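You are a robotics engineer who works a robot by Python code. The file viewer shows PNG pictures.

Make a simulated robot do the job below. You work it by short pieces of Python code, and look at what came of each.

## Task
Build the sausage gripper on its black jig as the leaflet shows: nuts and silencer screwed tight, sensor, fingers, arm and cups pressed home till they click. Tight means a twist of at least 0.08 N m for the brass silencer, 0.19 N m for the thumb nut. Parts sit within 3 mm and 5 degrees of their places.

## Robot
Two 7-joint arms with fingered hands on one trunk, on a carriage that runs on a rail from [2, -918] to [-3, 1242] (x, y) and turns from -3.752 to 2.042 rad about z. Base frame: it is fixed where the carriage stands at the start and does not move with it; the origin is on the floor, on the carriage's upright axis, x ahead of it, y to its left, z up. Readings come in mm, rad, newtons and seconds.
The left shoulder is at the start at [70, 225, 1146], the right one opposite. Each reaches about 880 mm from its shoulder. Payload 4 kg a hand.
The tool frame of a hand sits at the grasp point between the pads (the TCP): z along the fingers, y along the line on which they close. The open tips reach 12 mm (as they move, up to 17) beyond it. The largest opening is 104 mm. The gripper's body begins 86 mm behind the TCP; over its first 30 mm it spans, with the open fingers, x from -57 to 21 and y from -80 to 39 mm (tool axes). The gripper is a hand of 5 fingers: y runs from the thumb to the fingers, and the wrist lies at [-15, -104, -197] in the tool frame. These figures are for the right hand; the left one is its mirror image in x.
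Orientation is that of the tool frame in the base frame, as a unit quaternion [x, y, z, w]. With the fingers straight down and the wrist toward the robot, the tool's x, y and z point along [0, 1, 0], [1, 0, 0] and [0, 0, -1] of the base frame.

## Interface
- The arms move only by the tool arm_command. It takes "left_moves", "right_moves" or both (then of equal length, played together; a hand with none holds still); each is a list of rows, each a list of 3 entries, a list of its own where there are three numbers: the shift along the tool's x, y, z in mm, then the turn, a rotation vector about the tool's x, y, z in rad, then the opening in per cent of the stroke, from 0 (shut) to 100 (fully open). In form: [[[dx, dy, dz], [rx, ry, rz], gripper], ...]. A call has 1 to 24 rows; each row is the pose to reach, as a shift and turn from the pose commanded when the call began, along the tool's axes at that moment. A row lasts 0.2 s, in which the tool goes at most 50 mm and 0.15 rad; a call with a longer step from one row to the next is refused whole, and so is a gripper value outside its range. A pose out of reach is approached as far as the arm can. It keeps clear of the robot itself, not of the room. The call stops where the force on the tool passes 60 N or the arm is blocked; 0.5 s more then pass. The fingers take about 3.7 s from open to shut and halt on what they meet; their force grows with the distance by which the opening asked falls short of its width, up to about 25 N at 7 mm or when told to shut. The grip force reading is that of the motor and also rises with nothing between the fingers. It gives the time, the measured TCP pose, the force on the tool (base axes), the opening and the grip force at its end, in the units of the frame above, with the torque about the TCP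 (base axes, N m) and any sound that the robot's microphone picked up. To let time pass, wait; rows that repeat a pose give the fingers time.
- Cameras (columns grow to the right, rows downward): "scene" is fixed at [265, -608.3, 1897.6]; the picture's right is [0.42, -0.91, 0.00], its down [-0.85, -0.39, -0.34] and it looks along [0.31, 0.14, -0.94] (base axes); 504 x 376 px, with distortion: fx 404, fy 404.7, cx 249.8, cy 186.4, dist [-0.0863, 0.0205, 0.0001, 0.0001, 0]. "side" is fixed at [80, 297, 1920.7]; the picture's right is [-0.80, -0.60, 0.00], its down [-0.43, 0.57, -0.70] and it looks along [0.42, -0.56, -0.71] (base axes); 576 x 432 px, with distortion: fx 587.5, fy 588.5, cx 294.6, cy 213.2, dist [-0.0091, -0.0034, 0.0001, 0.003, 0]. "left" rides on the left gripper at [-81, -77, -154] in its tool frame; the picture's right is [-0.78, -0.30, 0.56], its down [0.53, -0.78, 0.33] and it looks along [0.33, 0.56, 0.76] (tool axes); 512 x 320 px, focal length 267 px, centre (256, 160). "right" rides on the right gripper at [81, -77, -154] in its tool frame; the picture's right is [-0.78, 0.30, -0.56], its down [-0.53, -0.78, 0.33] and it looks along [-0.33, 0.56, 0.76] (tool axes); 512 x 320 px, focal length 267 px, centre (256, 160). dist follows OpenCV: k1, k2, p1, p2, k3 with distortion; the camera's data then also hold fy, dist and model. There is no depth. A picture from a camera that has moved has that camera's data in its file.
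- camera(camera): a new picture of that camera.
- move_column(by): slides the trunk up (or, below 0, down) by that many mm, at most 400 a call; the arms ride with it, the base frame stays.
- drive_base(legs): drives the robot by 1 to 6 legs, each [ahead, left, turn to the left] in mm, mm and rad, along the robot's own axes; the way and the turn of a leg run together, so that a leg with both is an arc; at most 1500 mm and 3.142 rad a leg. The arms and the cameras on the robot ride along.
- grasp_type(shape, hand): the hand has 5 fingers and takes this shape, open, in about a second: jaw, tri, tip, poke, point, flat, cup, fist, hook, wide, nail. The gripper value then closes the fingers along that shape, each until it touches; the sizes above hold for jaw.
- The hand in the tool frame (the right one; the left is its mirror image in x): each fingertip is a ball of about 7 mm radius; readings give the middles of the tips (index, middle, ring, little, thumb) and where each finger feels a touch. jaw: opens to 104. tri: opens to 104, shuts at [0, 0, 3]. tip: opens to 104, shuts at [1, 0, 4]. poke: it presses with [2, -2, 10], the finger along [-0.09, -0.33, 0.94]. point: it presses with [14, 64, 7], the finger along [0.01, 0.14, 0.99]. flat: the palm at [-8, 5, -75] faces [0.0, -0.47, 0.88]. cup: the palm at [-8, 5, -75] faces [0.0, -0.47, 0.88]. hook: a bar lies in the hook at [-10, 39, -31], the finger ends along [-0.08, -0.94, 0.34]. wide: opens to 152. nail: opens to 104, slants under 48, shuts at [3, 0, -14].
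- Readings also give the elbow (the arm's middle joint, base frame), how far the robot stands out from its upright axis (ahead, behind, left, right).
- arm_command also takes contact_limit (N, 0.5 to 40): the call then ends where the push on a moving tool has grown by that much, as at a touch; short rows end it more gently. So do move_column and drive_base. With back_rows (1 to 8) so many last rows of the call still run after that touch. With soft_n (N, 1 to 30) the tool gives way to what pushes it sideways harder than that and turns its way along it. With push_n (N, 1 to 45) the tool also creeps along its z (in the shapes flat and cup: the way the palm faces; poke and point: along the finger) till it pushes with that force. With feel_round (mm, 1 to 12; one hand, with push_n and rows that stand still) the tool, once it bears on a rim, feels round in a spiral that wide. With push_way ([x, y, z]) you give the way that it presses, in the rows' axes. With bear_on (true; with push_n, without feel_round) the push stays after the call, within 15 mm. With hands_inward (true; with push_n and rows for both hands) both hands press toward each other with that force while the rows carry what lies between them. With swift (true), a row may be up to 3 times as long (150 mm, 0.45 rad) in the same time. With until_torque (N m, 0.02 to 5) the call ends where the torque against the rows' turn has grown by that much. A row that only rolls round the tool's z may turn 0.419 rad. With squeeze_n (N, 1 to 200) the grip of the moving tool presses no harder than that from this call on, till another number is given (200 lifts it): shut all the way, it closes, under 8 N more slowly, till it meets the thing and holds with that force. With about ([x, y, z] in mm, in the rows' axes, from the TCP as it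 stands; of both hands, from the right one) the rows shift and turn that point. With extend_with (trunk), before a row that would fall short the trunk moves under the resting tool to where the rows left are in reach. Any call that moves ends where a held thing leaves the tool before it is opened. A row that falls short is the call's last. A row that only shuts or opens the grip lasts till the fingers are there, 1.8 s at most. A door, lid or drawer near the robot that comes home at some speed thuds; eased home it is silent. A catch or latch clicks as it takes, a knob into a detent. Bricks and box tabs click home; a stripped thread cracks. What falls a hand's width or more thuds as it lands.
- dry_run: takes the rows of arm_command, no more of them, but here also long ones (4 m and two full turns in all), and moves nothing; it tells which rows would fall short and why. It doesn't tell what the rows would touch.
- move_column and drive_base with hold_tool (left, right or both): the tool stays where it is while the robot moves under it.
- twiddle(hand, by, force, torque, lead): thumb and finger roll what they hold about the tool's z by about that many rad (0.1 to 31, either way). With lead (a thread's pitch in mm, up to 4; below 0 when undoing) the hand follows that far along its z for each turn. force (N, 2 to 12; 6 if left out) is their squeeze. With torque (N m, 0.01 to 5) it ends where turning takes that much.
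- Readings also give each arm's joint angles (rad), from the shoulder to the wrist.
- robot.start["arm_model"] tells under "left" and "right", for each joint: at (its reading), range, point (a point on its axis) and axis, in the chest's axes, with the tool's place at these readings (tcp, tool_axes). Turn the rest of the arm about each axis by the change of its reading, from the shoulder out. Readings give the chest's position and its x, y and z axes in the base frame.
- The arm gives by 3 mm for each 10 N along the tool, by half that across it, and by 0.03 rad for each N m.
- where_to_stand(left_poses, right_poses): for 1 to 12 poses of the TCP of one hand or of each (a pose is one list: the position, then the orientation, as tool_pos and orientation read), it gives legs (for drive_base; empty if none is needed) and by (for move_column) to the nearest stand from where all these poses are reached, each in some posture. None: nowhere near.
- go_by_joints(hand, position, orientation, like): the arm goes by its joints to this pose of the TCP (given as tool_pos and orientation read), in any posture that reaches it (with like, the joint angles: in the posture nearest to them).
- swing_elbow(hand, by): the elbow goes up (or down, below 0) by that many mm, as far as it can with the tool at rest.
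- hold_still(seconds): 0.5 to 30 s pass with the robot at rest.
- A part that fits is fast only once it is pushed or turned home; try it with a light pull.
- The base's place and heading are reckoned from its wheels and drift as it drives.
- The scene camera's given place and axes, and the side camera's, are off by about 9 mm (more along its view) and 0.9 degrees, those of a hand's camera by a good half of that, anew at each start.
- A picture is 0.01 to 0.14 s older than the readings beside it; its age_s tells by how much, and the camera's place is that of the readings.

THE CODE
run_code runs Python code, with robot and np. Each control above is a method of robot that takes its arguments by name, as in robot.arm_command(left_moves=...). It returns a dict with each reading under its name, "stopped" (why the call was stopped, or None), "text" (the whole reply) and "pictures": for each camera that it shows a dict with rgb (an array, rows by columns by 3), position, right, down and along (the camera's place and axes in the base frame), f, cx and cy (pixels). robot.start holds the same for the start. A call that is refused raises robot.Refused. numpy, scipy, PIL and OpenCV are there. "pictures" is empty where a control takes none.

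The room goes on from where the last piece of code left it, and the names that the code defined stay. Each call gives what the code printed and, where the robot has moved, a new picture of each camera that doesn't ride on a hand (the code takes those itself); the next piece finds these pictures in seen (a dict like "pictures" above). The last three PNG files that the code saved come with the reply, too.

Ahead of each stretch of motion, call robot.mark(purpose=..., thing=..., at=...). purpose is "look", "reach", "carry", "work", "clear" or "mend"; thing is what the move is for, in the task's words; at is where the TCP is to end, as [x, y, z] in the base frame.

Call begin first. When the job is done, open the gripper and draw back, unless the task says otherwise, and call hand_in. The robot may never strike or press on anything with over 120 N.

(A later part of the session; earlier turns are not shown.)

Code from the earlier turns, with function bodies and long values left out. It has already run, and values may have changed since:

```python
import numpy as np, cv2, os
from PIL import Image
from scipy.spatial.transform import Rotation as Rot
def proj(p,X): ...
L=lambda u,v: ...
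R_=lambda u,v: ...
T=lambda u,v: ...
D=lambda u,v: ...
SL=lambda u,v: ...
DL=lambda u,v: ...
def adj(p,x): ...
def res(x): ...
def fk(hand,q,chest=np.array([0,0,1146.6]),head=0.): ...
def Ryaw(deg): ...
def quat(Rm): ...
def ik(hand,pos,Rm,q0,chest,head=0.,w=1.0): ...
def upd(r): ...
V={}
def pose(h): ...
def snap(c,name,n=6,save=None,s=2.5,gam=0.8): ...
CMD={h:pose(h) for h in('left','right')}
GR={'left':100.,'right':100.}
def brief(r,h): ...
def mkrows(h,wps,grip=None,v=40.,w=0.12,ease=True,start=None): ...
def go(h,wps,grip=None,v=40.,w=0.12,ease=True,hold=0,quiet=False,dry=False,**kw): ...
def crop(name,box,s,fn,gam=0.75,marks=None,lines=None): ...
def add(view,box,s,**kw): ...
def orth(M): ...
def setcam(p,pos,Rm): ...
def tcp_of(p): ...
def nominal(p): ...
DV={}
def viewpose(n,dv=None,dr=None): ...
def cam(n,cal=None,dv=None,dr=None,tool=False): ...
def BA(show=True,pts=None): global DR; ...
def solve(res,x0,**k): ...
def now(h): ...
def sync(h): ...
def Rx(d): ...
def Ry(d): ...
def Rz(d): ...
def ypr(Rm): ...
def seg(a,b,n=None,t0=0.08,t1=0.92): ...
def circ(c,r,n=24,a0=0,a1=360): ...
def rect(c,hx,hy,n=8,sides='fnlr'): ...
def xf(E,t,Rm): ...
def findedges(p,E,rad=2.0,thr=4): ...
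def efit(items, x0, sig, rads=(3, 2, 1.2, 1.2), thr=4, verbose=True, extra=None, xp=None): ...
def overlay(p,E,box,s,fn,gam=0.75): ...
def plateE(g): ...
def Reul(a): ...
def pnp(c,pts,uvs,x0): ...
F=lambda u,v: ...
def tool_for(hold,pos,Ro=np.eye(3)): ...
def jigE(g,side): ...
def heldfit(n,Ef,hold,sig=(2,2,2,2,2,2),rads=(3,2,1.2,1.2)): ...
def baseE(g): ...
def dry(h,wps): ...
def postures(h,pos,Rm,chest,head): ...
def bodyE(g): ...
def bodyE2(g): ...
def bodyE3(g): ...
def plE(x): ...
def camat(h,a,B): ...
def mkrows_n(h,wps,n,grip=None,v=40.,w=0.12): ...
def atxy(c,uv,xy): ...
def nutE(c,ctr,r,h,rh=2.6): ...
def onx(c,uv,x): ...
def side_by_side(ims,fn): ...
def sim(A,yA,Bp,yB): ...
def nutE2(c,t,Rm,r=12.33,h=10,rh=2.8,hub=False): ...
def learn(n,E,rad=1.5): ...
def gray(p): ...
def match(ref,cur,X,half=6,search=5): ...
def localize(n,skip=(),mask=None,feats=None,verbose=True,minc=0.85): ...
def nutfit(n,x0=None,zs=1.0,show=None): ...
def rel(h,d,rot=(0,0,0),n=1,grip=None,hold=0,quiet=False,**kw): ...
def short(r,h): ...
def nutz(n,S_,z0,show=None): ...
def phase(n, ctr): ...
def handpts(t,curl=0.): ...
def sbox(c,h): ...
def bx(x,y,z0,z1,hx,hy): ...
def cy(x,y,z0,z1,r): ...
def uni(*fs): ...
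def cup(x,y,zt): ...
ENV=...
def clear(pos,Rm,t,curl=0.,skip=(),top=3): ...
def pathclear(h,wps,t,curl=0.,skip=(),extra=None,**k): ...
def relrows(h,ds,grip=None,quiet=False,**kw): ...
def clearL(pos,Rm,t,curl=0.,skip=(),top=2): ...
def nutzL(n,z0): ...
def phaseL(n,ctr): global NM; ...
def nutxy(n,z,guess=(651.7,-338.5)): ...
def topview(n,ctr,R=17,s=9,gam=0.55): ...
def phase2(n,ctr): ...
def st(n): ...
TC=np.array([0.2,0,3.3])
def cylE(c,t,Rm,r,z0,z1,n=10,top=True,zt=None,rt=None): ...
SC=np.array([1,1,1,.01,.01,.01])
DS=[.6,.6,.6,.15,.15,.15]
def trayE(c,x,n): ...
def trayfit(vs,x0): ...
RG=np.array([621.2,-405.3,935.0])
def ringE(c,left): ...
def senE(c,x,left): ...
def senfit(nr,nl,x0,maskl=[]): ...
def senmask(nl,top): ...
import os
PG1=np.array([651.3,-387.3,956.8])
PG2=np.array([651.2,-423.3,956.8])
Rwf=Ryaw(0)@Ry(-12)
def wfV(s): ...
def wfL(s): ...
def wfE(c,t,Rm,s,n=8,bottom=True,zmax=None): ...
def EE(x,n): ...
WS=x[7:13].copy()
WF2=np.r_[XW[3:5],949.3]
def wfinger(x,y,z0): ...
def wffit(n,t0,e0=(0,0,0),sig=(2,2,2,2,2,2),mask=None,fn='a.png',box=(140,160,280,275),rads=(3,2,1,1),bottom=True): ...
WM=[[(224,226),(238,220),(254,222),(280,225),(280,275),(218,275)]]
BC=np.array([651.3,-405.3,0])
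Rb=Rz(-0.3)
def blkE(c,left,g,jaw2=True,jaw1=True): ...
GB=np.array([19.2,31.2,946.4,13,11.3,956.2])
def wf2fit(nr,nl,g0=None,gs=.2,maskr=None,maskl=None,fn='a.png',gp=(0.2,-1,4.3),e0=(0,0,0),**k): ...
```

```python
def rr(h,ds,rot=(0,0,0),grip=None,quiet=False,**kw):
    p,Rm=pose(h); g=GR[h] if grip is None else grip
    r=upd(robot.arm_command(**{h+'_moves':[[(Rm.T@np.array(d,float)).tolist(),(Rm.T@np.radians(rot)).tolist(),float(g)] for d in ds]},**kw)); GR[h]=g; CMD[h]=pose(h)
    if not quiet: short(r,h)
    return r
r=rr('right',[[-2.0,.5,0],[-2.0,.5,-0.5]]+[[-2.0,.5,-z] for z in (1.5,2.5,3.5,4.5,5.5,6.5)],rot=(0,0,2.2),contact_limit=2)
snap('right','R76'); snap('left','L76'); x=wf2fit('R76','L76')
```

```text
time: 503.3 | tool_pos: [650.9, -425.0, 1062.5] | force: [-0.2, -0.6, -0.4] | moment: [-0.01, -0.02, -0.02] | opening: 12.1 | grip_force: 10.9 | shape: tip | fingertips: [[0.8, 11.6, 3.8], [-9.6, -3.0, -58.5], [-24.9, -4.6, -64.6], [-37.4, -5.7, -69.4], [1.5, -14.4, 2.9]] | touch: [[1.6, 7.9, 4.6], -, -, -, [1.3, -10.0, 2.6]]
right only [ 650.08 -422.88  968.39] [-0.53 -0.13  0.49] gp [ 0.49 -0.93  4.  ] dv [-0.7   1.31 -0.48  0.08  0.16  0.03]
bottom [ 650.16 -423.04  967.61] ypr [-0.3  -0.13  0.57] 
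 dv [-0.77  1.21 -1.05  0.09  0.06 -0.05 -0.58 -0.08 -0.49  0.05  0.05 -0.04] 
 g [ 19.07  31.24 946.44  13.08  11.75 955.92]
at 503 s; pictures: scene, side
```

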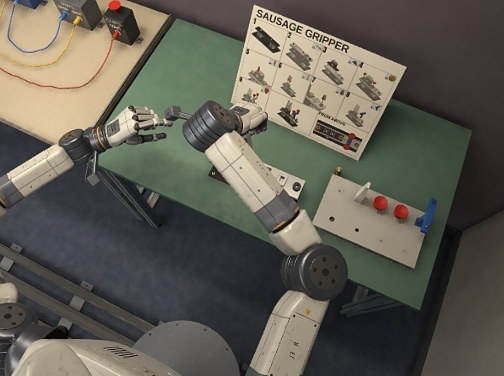

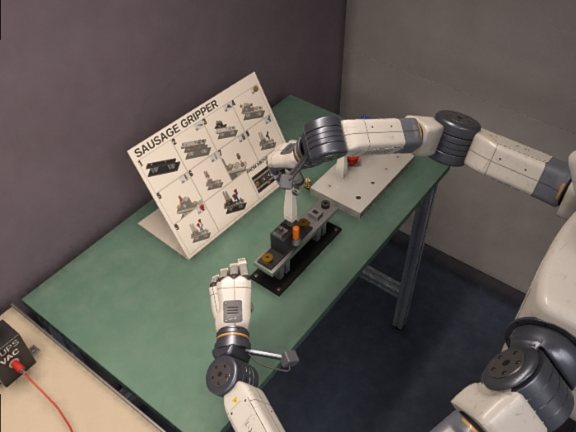

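```python
robot.mark(purpose='work',thing='first white finger',at=(pose('right')[0]+[0.6,0,-11.5]).tolist())
r=rr('right',[[0.6,-0.1,-z] for z in np.arange(1.5,14.1,1.5)],contact_limit=7)
snap('right','R77'); snap('left','L77'); x=wf2fit('R77','L77',fn='b.png')
```

```text
time: 505.5 | tool_pos: [653.1, -424.0, 1051.6] | force: [-0.8, 0.1, 5.6] | moment: [0.01, -0.02, -0.02] | opening: 12.2 | grip_force: 11.5 | shape: tip | fingertips: [[0.8, 11.6, 3.8], [-9.6, -3.0, -58.5], [-24.9, -4.6, -64.6], [-37.4, -5.7, -69.4], [-0.2, -15.3, 3.4]] | touch: [[0.9, 8.1, 3.7], -, -, -, [0.1, -9.9, 3.3]] | heard: snap
right only [ 650.27 -422.8   958.64] [-0.1   0.24  0.11] gp [ 0.07 -0.9   3.51] dv [-1.57  1.7  -0.78  0.21  0.09 -0.29]
bottom [ 650.53 -423.09  957.08] ypr [-0.02  0.35  0.21] 
 dv [-1.43  1.68 -1.84  0.15  0.07 -0.29  0.03  0.04 -0.2   0.03  0.03  0.05] 
 g [ 18.97  31.32 946.22  13.    12.   956.06]
at 506 s; pictures: scene, side
```

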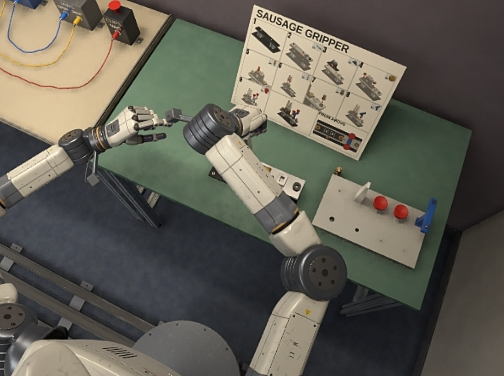

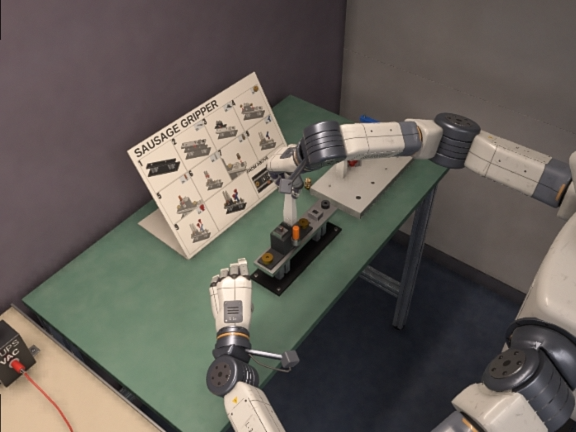

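```python
r=rel('right',[0,0,3.2],n=3,hold=2)
snap('right','R78'); snap('left','L78'); x=wf2fit('R78','L78',fn='c.png')
Image.open('c.png').save('a.png')
```

```text
time: 506.6 | tool_pos: [652.9, -424.4, 1052.0] | force: [0.1, 1.3, 2.4] | mean force: [-0.29, 1.5, 2.28] | moment: [0.02, 0.06, -0.02] | opening: 12.1 | grip_force: 10.6 | shape: tip | fingertips: [[0.8, 11.6, 3.8], [-9.6, -3.0, -58.5], [-24.9, -4.6, -64.6], [-37.4, -5.7, -69.4], [-0.2, -15.3, 3.4]] | touch: [[1.2, 8.1, 4.0], -, -, -, [0.5, -10.9, 3.5]]
right only [ 650.17 -422.72  958.79] [-0.19  0.22  0.15] gp [ 0.51 -0.83  3.6 ] dv [-1.59  1.69 -0.88  0.17  0.13 -0.26]
bottom [ 649.87 -422.07  960.1 ] ypr [-0.22 -0.11 -0.22] 
 dv [-1.55  1.75 -0.98  0.24  0.17 -0.29 -0.08  0.57 -1.08  0.13  0.05  0.05] 
 g [ 19.05  31.38 946.48  12.87  11.87 956.  ]
at 507 s; pictures: scene, side
```

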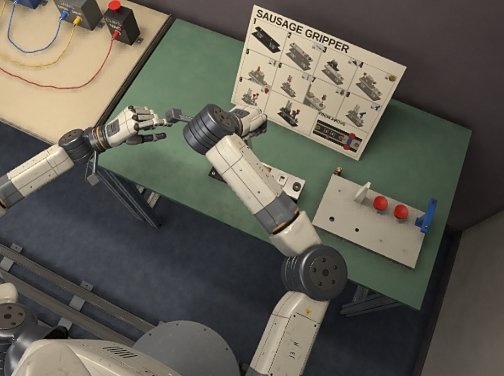

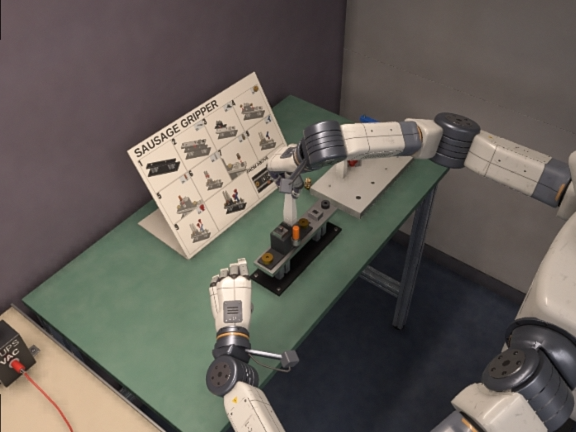

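```python
r=rel('right',[0,0.3,2.6],n=3,hold=2)
snap('right','R79'); snap('left','L79'); DV['L79']=DV['L61']
side_by_side([crop('L77',(335,125,435,215),8,None),crop('L79',(335,125,435,215),8,None)],'a.png')
```

```text
time: 507.8 | tool_pos: [653.0, -425.1, 1051.9] | force: [-0.6, 1.8, -4.2] | mean force: [-1.54, 1.96, -3.27] | moment: [0.02, 0.01, 0.01] | opening: 11.9 | grip_force: 11.0 | shape: tip | fingertips: [[0.8, 11.6, 3.8], [-9.6, -3.0, -58.5], [-24.9, -4.6, -64.6], [-37.4, -5.7, -69.4], [0.3, -15.5, 3.4]] | touch: [[0.6, 7.7, 3.9], -, -, -, [0.9, -10.0, 3.2]]
at 508 s; pictures: scene, side, a.png
```

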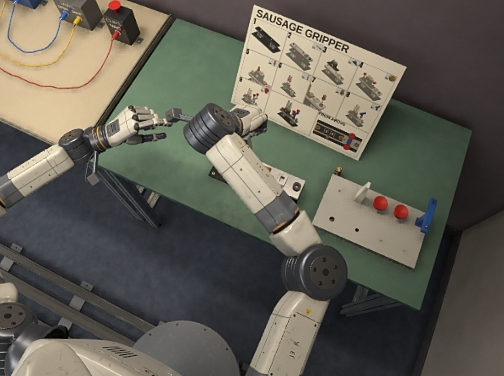

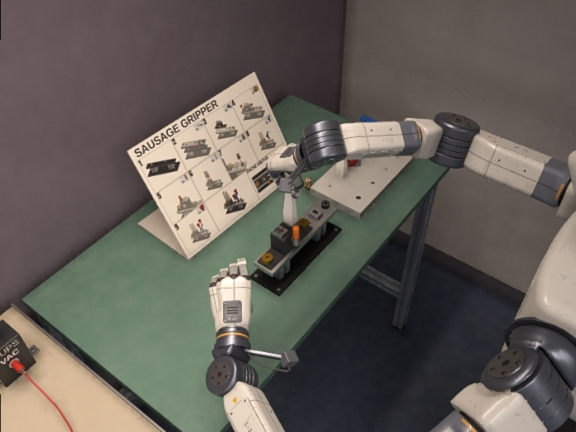

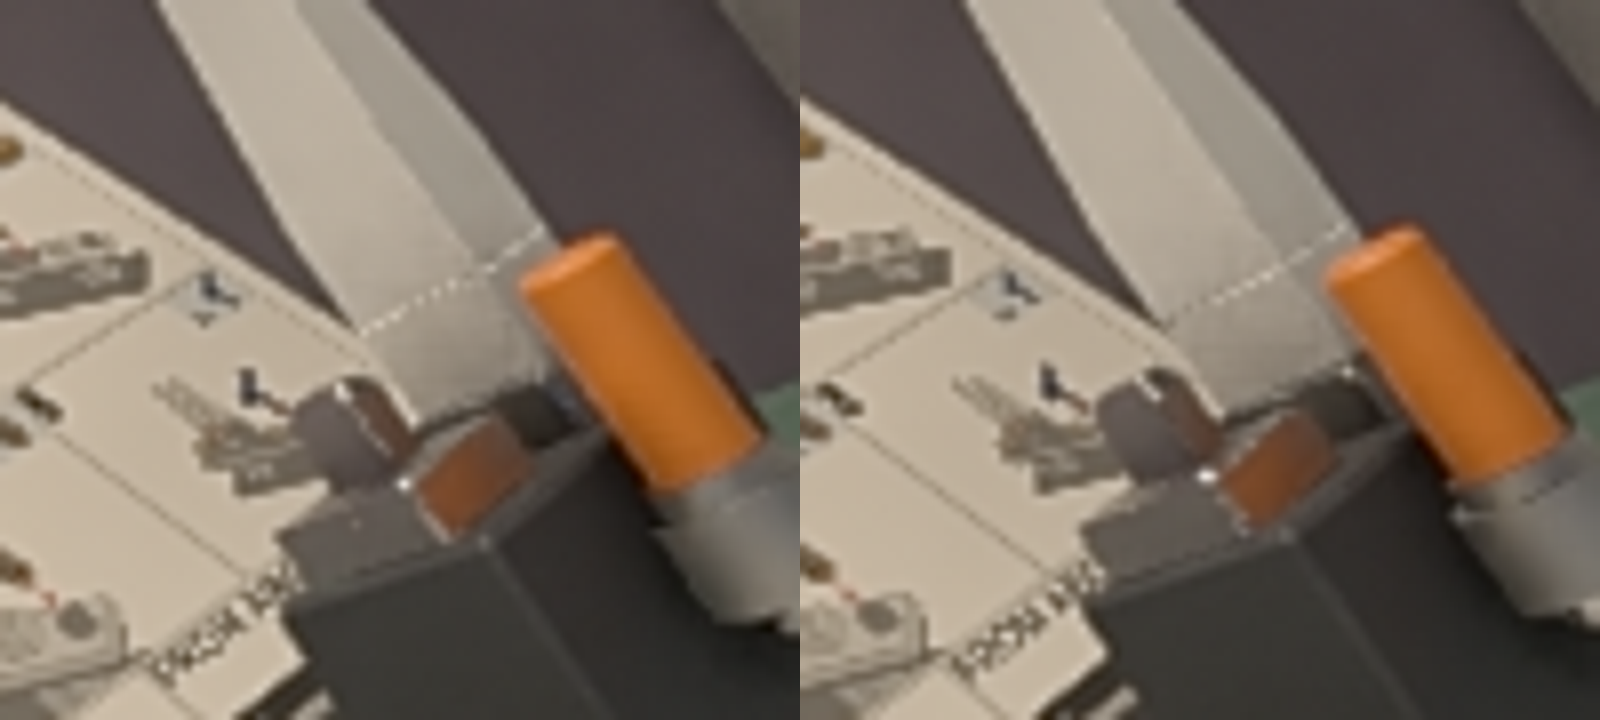

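```python
ENV['wf1']=wfinger(PG2[0],PG2[1],956.5)
p0,Rs=pose('right')
robot.mark(purpose='clear',thing='first white finger',at=(p0+[0,-10,28]).tolist())
r=relrows('right',[[0,0,0],[0,0,4],[0,-2,14],[0,-12,28]],grip=30)
sync('right'); p0,Rs=CMD['right']
Rg=Rz(0.8)@Rwf
tg=WF2+[1.0,0,-16]-Rg@TC
robot.mark(purpose='reach',thing='second white finger',at=tg.tolist())
wps=[(p0+[8,-60,2],Rg),(tg+[-3,18,62],Rg),(tg+[0,0,26],Rg)]
print(pathclear('right',wps,23.5))
r=go('right',wps,grip=30,hold=1,quiet=True)
snap('right','R80'); x=wffit('R80',WF2-[0,0,16],(0.8,0,0),(2,2,.7,.3,.2,.2),mask=WM,rads=(4,3,2,1,1))
```

```text
time: 510.8 | tool_pos: [652.7, -435.8, 1081.6] | force: [0.2, 0.8, 0.4] | moment: [0.02, 0.02, 0.01] | opening: 29.9 | grip_force: 0.1 | shape: tip | fingertips: [[-0.1, 23.0, 4.3], [-9.2, -3.7, -46.7], [-24.6, -6.7, -54.6], [-37.2, -7.5, -61.5], [-0.3, -23.3, 3.5]]
((9.4, 'wf2', 'thumb'), [713.0, -730.0, 963.0])
stopped: None | err [ 0.31 -0.73 -1.37] [ 0.07  0.16 -0.08]
fit [ 711.53 -730.3   934.2     0.44    0.03   -0.02] 
 sd [0.19 0.27 0.38 0.2  0.08 0.1 ] 
 n/med [(88, 0.12)]
grip point in tool [ 6.45 -1.66 26.23] bottom [ 711.48 -730.33  845.2 ]
at 513 s; pictures: scene, side, a.png
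```

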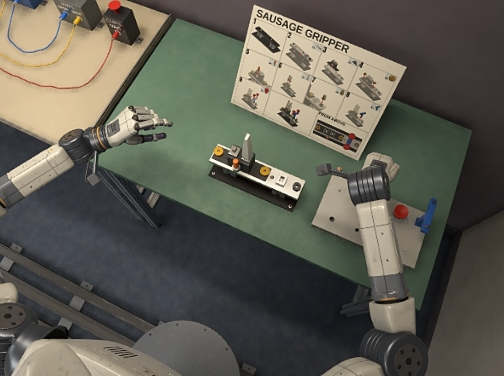

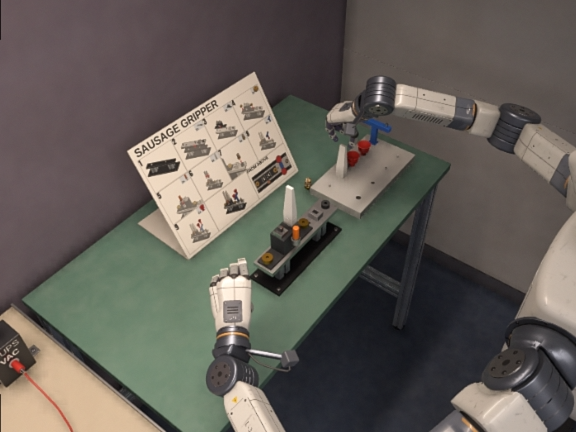

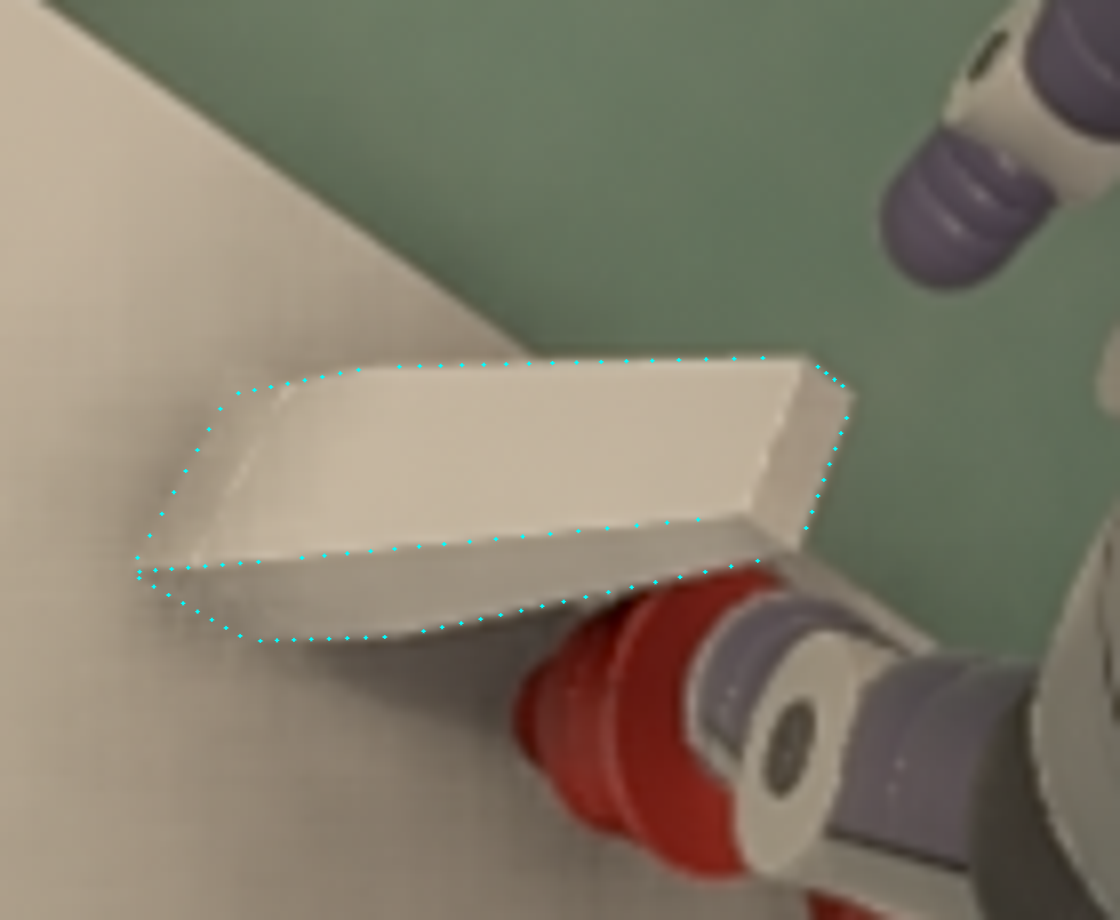

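```python
CMD['right']=viewpose('R80'); Rg=Rz(0.4)@Rwf
tg=x[:3]-Rg@[0.4,-0.9,3.3]
r=go('right',[(tg+[0,0,15],Rg),(tg,Rg)],v=8,hold=1,quiet=True,contact_limit=4)
snap('right','R81'); x=wffit('R81',x[:3],(0.5,0,0),(2,2,.7,.3,.2,.2),mask=WM)
a,B=viewpose('R81'); d=x[:3]-(a+B@[0.4,-0.9,3.6]); print(d)
if np.abs(d[:2]).max()<2.5:
    r=relrows('right',[d*[.8,.8,.6]]*5,grip=0,squeeze_n=11)
    snap('right','R82'); x=wffit('R82',x[:3],(0.5,0,0),(2,2,.7,2,2,2),mask=WM)
```

```text
stopped: None | err [-1.73 -0.7   1.18] [-0.34 -0.58  0.31]
fit [ 712.07 -730.32  933.93    0.34   -0.06   -0.11] 
 sd [0.21 0.28 0.33 0.19 0.09 0.1 ] 
 n/med [(88, 0.12)]
grip point in tool [1.54 0.6  4.39] bottom [ 712.16 -730.48  844.93]
[ 1.5   0.96 -1.  ]
time: 516.1 | tool_pos: [713.4, -731.4, 938.6] | force: [-0.1, -0.7, 0.0] | mean force: [0.03, 0.26, 0.06] | moment: [0.04, -0.01, -0.02] | opening: 11.0 | grip_force: 11.3 | shape: tip | fingertips: [[2.7, 12.2, 4.9], [-9.0, -3.9, -51.3], [-24.7, -7.1, -60.3], [-36.2, -7.9, -67.1], [-0.3, -14.4, 3.9]] | touch: [[1.6, 7.7, 4.1], -, -, -, [0.4, -10.5, 3.1]]
fit [ 711.86 -729.41  934.18    4.19    1.04   -0.44] 
 sd [0.27 0.35 0.41 0.25 0.12 0.14] 
 n/med [(82, 0.12)]
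grip point in tool [ 1.43 -1.73  3.69] bottom [ 710.31 -730.21  845.2 ]
at 516 s; pictures: scene, side, a.png
```

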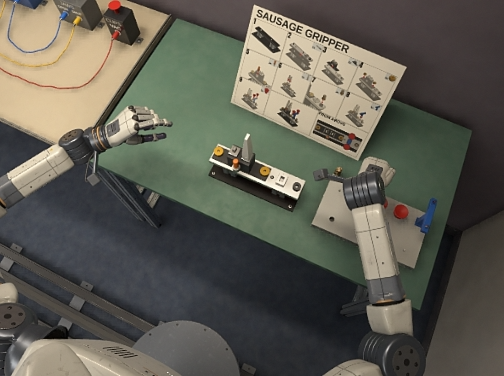

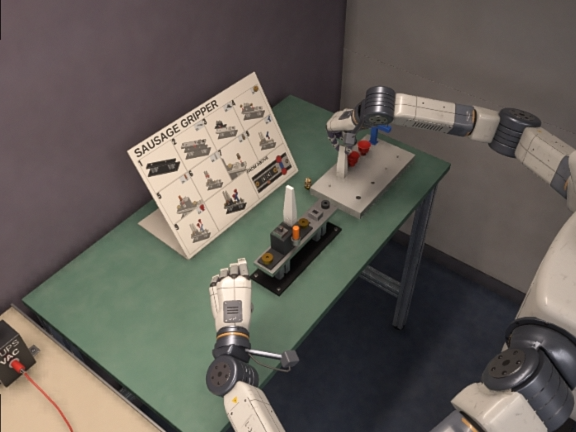

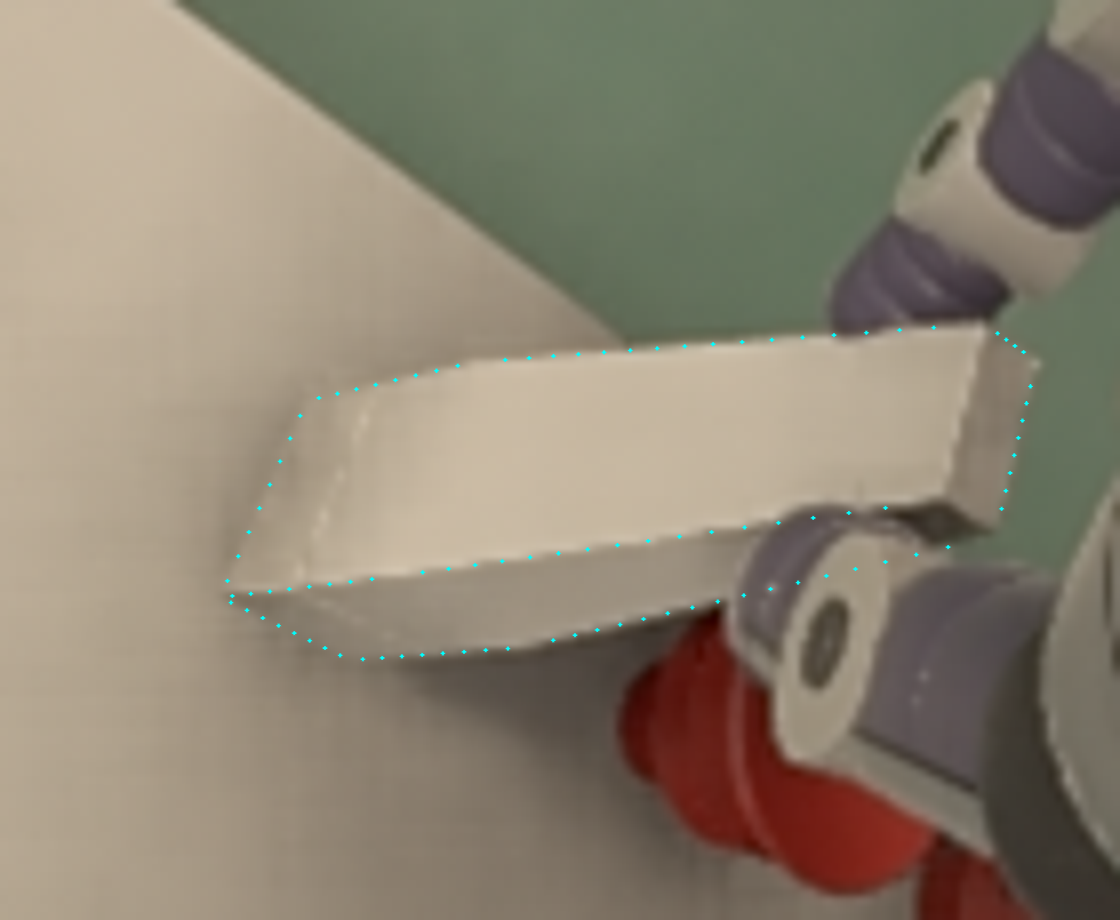

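```python
a,B=viewpose('R82'); Ro=Reul(x[3:6]); HW=(B.T@(x[:3]-Ro@[0,0,89]-a),B.T@Ro)
pe,Re=tool_for(HW,PG1,Rb); pe=pe+[1.0,-1.0,0]
robot.mark(purpose='carry',thing='second white finger',at=pe.tolist())
sync('right'); p0,Rs=CMD['right']; del ENV['wf2']
wps=[(p0+[0,0,25],Rs),(p0+[2,110,115],Rs),(pe+[56,-55,38],Re),(pe+[34,0,32],Re),(pe+[0,0,20],Re)]
print(pathclear('right',wps,15,1.))
rows,_,_=mkrows('right',wps,v=10,w=0.05); m=[]
cor=np.array([[i*12,j*9,k] for i in(-1,0,1) for j in(-1,0,1) for k in(0,34)])
for d,rv,_ in rows:
    p=p0+Rs@np.array(d); Rm=Rs@Rot.from_rotvec(rv).as_matrix(); P=(cor@HW[1].T+HW[0])@Rm.T+p
    m.append(min((round(float(f(P).min()),1),k) for k,f in ENV.items()))
print(m[::2])
if min(m[2:])[0]>4:
    r=go('right',wps,v=25,hold=2,quiet=True); short(r,'right')
    snap('right','R83',save='a.png'); snap('left','L83'); DV['L83']=DV['L61']; crop('L83',(300,90,435,220),8,'b.png')
```

```text
((23.0, 'wf1', 'thumb'), [654.0, -389.0, 1070.0])
[(6.8, 'tray'), (20.8, 'tray'), (30.2, 'cup1'), (38.6, 'cup1'), (55.2, 'cup1'), (76.2, 'tray'), (85.3, 'sil'), (86.5, 'plate'), (79.9, 'plate'), (77.7, 'port'), (78.0, 'port'), (80.2, 'sock'), (83.0, 'sock'), (83.4, 'wf1'), (62.6, 'wf1'), (45.2, 'wf1'), (34.5, 'wf1'), (30.9, 'wf1'), (24.1, 'wf1'), (21.6, 'wf1'), (17.9, 'wf1'), (11.5, 'peg1'), (6.3, 'peg1')]
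stopped: None | err [ 0.52 -0.65  1.15] [ 0.1  -0.05 -0.27]
time: 520.4 | tool_pos: [654.4, -389.7, 1070.9] | force: [-0.6, 0.0, -0.5] | mean force: [-0.1, -0.17, -0.42] | moment: [0.02, 0.03, 0.0] | opening: 11.5 | grip_force: 10.4 | shape: tip | fingertips: [[2.0, 11.8, 3.8], [-9.5, -2.8, -58.5], [-25.5, -5.0, -64.9], [-37.6, -5.6, -70.4], [2.4, -15.1, 3.3]] | touch: [[2.3, 8.1, 4.7], -, -, -, [1.9, -9.8, 3.4]]
at 520 s; pictures: scene, side, a.png, b.png
```

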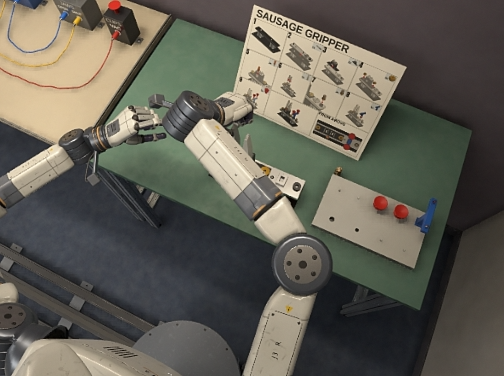

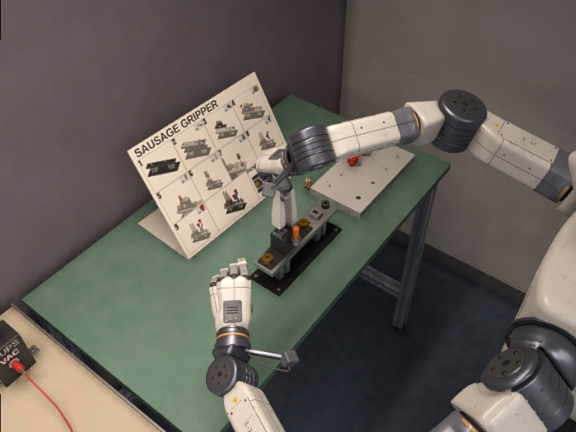

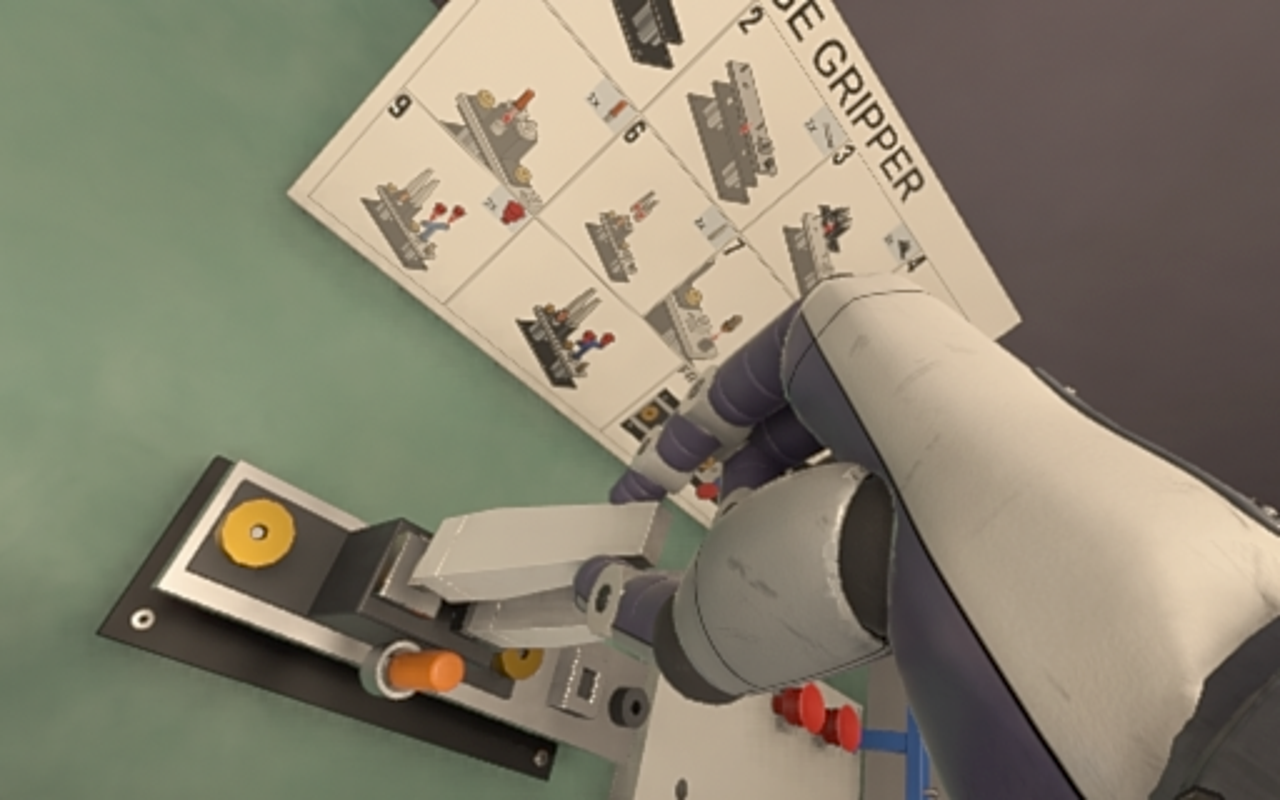

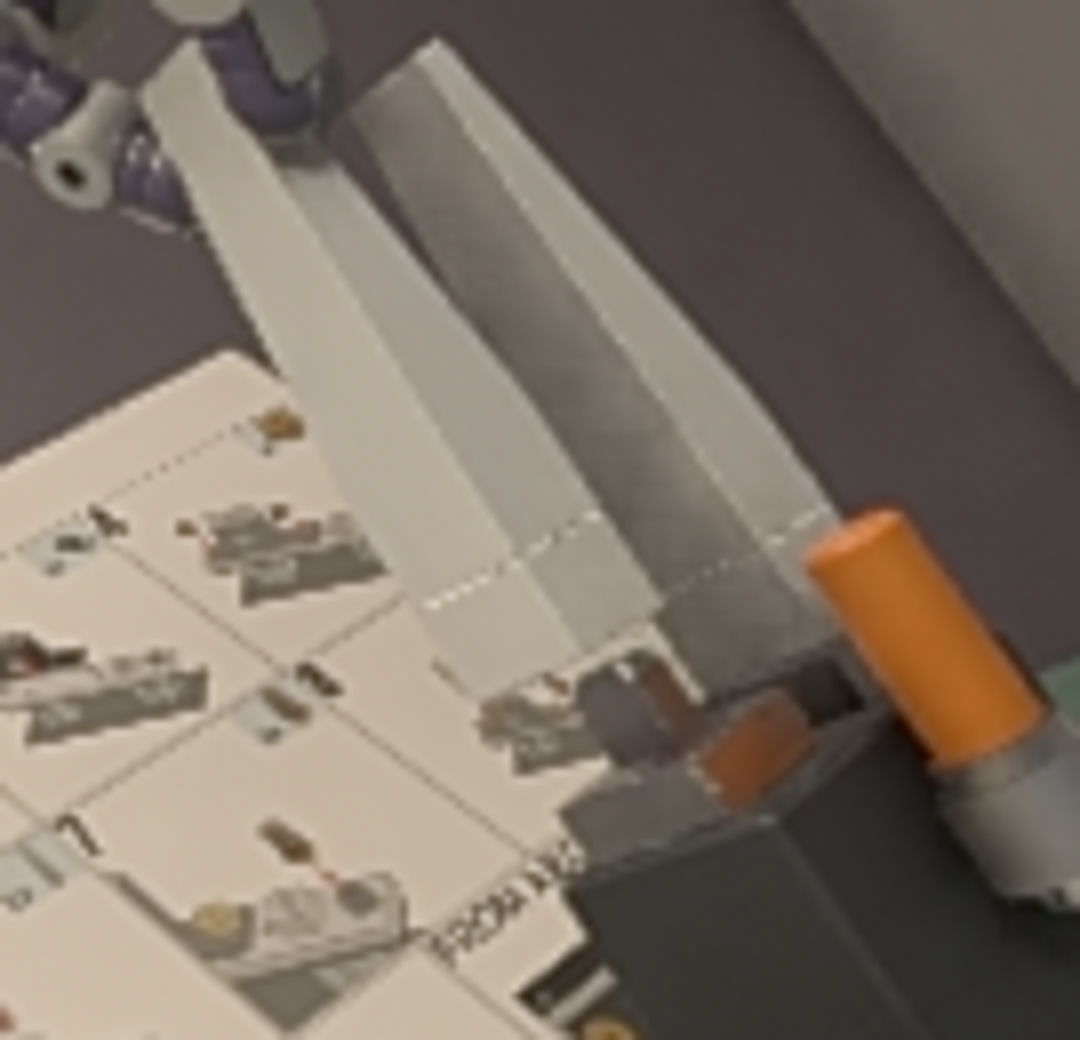

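```python
def hull(c,P): return cv2.convexHull(proj(c,P).astype(np.float32))[:,0,:]
def wfhull(c,t,Rm): return hull(c,np.array(list(wfV(WS).values()))@Rm.T+t)
def vis(c,E,polys,m=1.5):
    uv=proj(c,E[:,:3]); return np.array([all(cv2.pointPolygonTest(p,(float(a),float(b)),True)<-m for p in polys) for a,b in uv])
def refE(c,left):
    return np.vstack([blkE(c,left,GB,jaw2=False),wfE(c,np.r_[PG2[:2],956.5],Rb,WS,bottom=False)])
def wf2fitB(nr,nl,fn='a.png',gp=(1.6,-1.5,3.9),e0=(-4,0,0)):
    V[nr]['mask']=WM; V[nl]['mask']=[]; V[nr]['eg']=V[nl]['eg']=0.8
    DV[nr]=np.zeros(6); c=cam(nr); a,B=viewpose(nr)
    f=lambda x:wfE(c,x[:3]-Reul(x[3:6])@[0,0,89],Reul(x[3:6]),WS)
    w=efit([(c,f)],np.r_[a+B@gp,e0],(1,1,.7,3,2,2),rads=(4,3,2,1,1),thr=2.5,verbose=False)
    b0=w[:3]-Reul(w[3:6])@[0,0,89]
    kr=vis(c,refE(c,0),[wfhull(c,b0,Reul(w[3:]))],2.5)
    c1=lambda x:cam(nr,dv=x*SC)
    d=efit([(c1,lambda x:refE(c1(x),0)[kr])],np.zeros(6),DS,rads=(3,2,1.2,1),thr=2.5,verbose=False)
    b0=a+d[:3]+Rot.from_rotvec((d*SC)[3:]).as_matrix()@(b0-a); print('right only',b0,w[3:],'gp',B.T@(w[:3]-a),'dv',d)
    cL=cam(nl,dv=DV['L61']); kl=vis(cL,refE(cL,1),[wfhull(cL,b0,Reul(w[3:]))],2)
    cr=lambda x:cam(nr,dv=x[6:12]*SC); cl=lambda x:cam(nl,dv=x[12:18]*SC)
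    fr=lambda x:np.vstack([refE(cr(x),0)[kr],wfE(cr(x),x[:3],Reul(x[3:6]),WS)])
    fl=lambda x:np.vstack([refE(cl(x),1)[kl],wfE(cl(x),x[:3],Reul(x[3:6]),WS,zmax=72)])
    xi=np.r_[b0,w[3:],d,DV['L61']/SC]; xp=xi.copy(); xp[6:12]=0
    x=efit([(cr,fr),(cl,fl)],xi,np.r_[3,3,3,3,3,3,DS,np.array(DS)*.7],xp=xp,rads=(2,1.5,1,1),thr=2.5,verbose=False)
    DV[nr]=x[6:12]*SC; DV[nl]=x[12:18]*SC
    print('bottom',x[:3],'ypr',x[3:6],'\n dv',x[6:18])
    side_by_side([overlay(cr(x),fr(x),(110,180,280,290),7,None),overlay(cl(x),fl(x),(320,110,440,220),7,None)],fn)
    return x
GB=np.array([19.05,31.25,946.4,13.05,11.75,955.9])
x=wf2fitB('R83','L83',fn='d.png')
```

```text
right only [ 654.61 -385.35  975.62] [-5.16 -0.47  1.44] gp [ 2.27 -1.92  3.71] dv [-0.14  0.62 -0.82  0.17 -0.03  0.04]
bottom [ 655.31 -386.52  972.47] ypr [-4.45 -0.    2.1 ] 
 dv [ 0.04  0.31 -1.92  0.1  -0.07  0.04  0.04  0.08 -1.45  0.23  0.11  0.16]
at 520 s; pictures: none, as the robot has not moved
```

```python
Image.open('d.png').save('e.png'); print(os.listdir('.'))
```

```text
['now.json', '.link', 'left0.png', '.new', 'a.png', '.mark', 'c.png', 'side0.png', '.shown', 'd.png', 'right0.png', 'scene0.png', 'e.png', 'printed.txt', 'pics', 'b.png']
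at 520 s; pictures: none, as the robot has not moved
```

View /workdir/runs/start0/d.png

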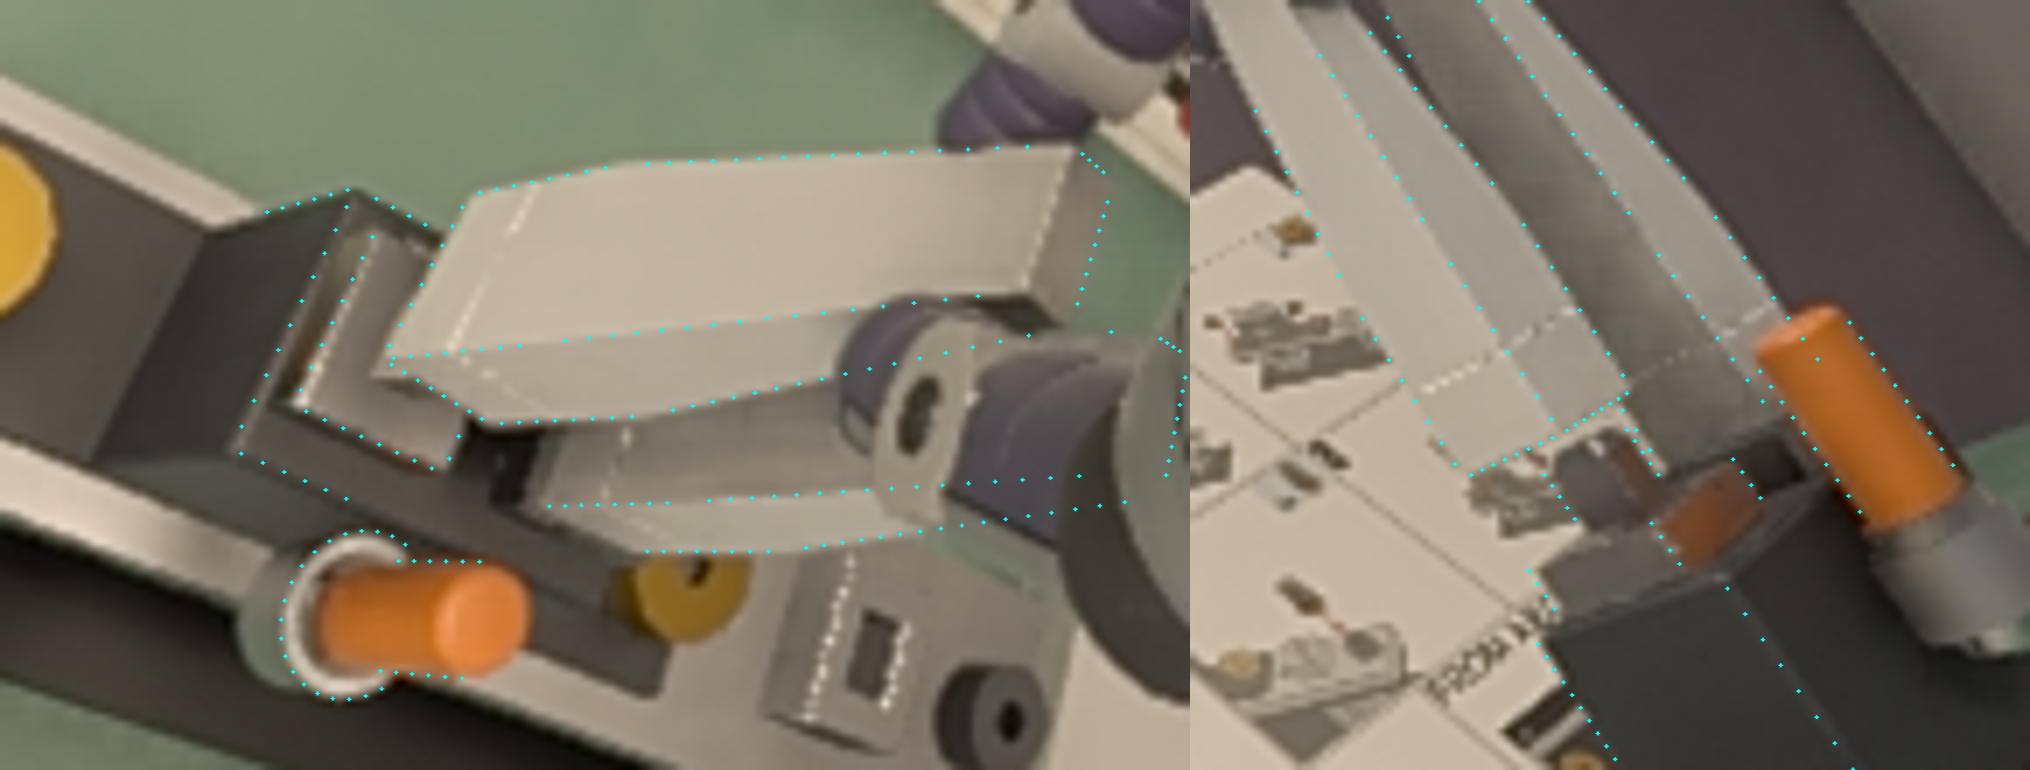

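```python
def corr(n,b,e,tgt,Rt=Rb):
    a,B=viewpose(n); H=(B.T@(np.array(b,float)-a),B.T@Reul(e)); p,Rm=tool_for(H,tgt,Rt)
    return p-a,np.degrees(Rot.from_matrix(Rm@B.T).as_rotvec())
d,rot=corr('R83',[655.0,-386.0,973.6],[-4.7,-0.2,1.8],[651.0,-387.2,972.6]); print(d,rot)
r=rr('right',[d,d,d],rot=rot)
snap('right','R84'); snap('left','L84'); x=wf2fitB('R84','L84',fn='a.png',gp=(2.2,-1.9,3.7),e0=(0,0,0))
```

```text
[-3.38  1.81 -0.94] [-1.79  0.28  4.4 ]
time: 521.0 | tool_pos: [650.6, -386.9, 1068.4] | force: [-0.7, -0.6, 0.0] | mean force: [-0.47, 0.11, -1.02] | moment: [-0.01, -0.02, 0.01] | opening: 11.5 | grip_force: 10.9 | shape: tip | fingertips: [[2.0, 11.8, 3.8], [-9.5, -2.8, -58.5], [-25.5, -5.0, -64.9], [-37.6, -5.6, -70.4], [2.4, -15.1, 3.3]] | touch: [[2.2, 8.0, 5.7], -, -, -, [2.8, -10.3, 3.3]]
right only [ 649.29 -385.7   974.94] [-0.59 -0.06 -0.41] gp [ 2.49 -2.07  3.6 ] dv [-0.05 -0.16 -0.67  0.13 -0.04 -0.06]
bottom [ 650.16 -387.08  971.46] ypr [-0.13  0.49  0.35] 
 dv [ 0.14 -0.56 -1.8   0.09 -0.1  -0.07  0.1   0.04 -1.48  0.22  0.12  0.16]
at 521 s; pictures: scene, side
```

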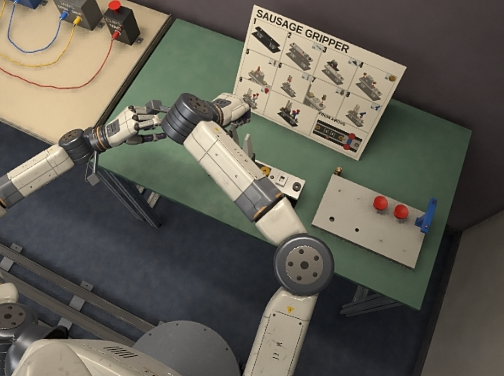

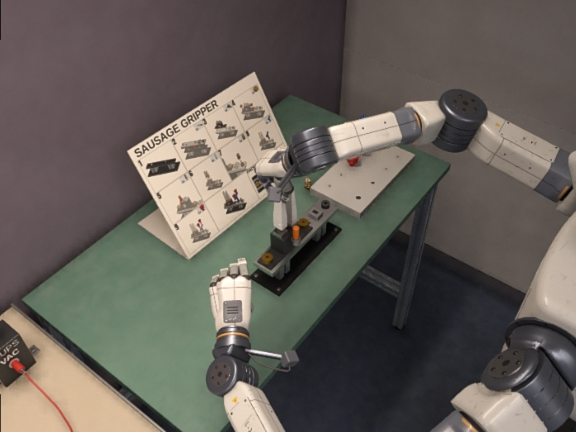

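View /workdir/runs/start0/a.png

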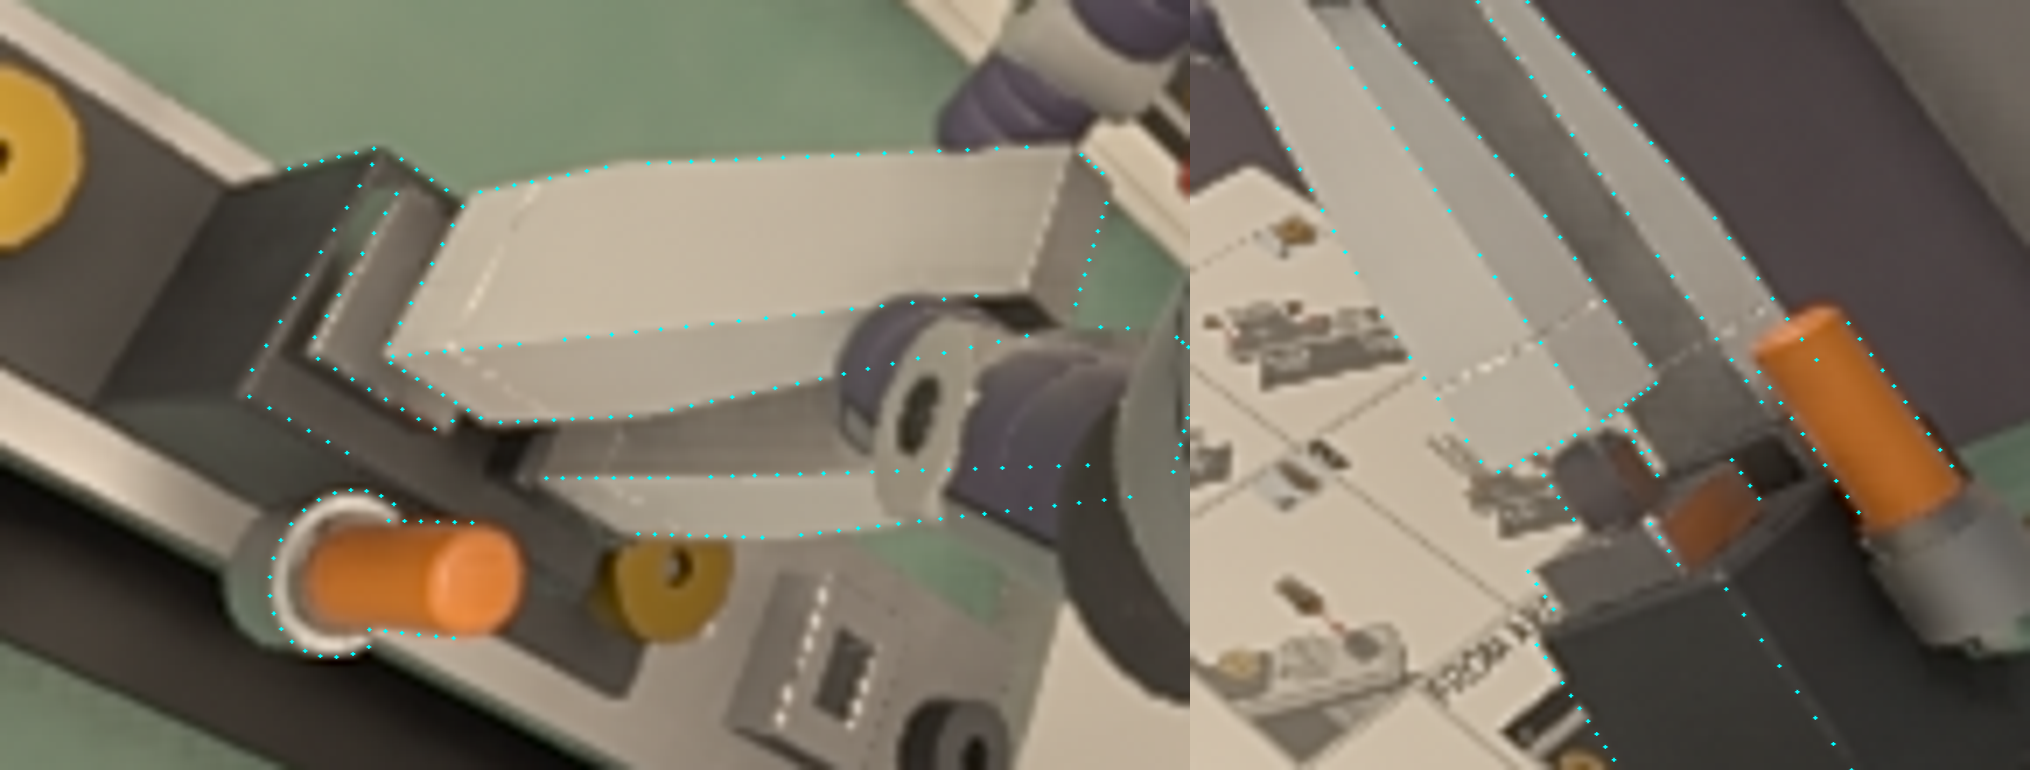

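```python
r=rr('right',[[0.9,-.4,-z] for z in (0.3,1.5,3,4.5,6,7.5)],contact_limit=2)
snap('right','R85'); snap('left','L85'); x=wf2fitB('R85','L85',fn='a.png',gp=(2.2,-1.9,3.7),e0=(0,0,0))
```

```text
time: 522.6 | tool_pos: [650.8, -387.9, 1061.8] | force: [-1.2, -0.3, -0.7] | moment: [0.03, 0.0, 0.0] | opening: 11.5 | grip_force: 10.8 | shape: tip | fingertips: [[2.0, 11.8, 3.8], [-9.5, -2.8, -58.5], [-25.5, -5.0, -64.9], [-37.6, -5.6, -70.4], [2.4, -15.1, 3.3]] | touch: [[1.9, 7.7, 5.6], -, -, -, [2.0, -9.9, 3.0]]
right only [ 650.15 -386.34  968.29] [-0.73 -0.18 -0.28] gp [ 2.27 -1.82  3.61] dv [ 0.13  1.07  0.15  0.23 -0.06 -0.09]
bottom [ 651.1  -387.76  964.7 ] ypr [-0.27  0.15  0.35] 
 dv [ 0.41  0.53 -1.55  0.13 -0.19 -0.09  0.22 -0.14 -1.68  0.24  0.13  0.17]
at 523 s; pictures: scene, side
```

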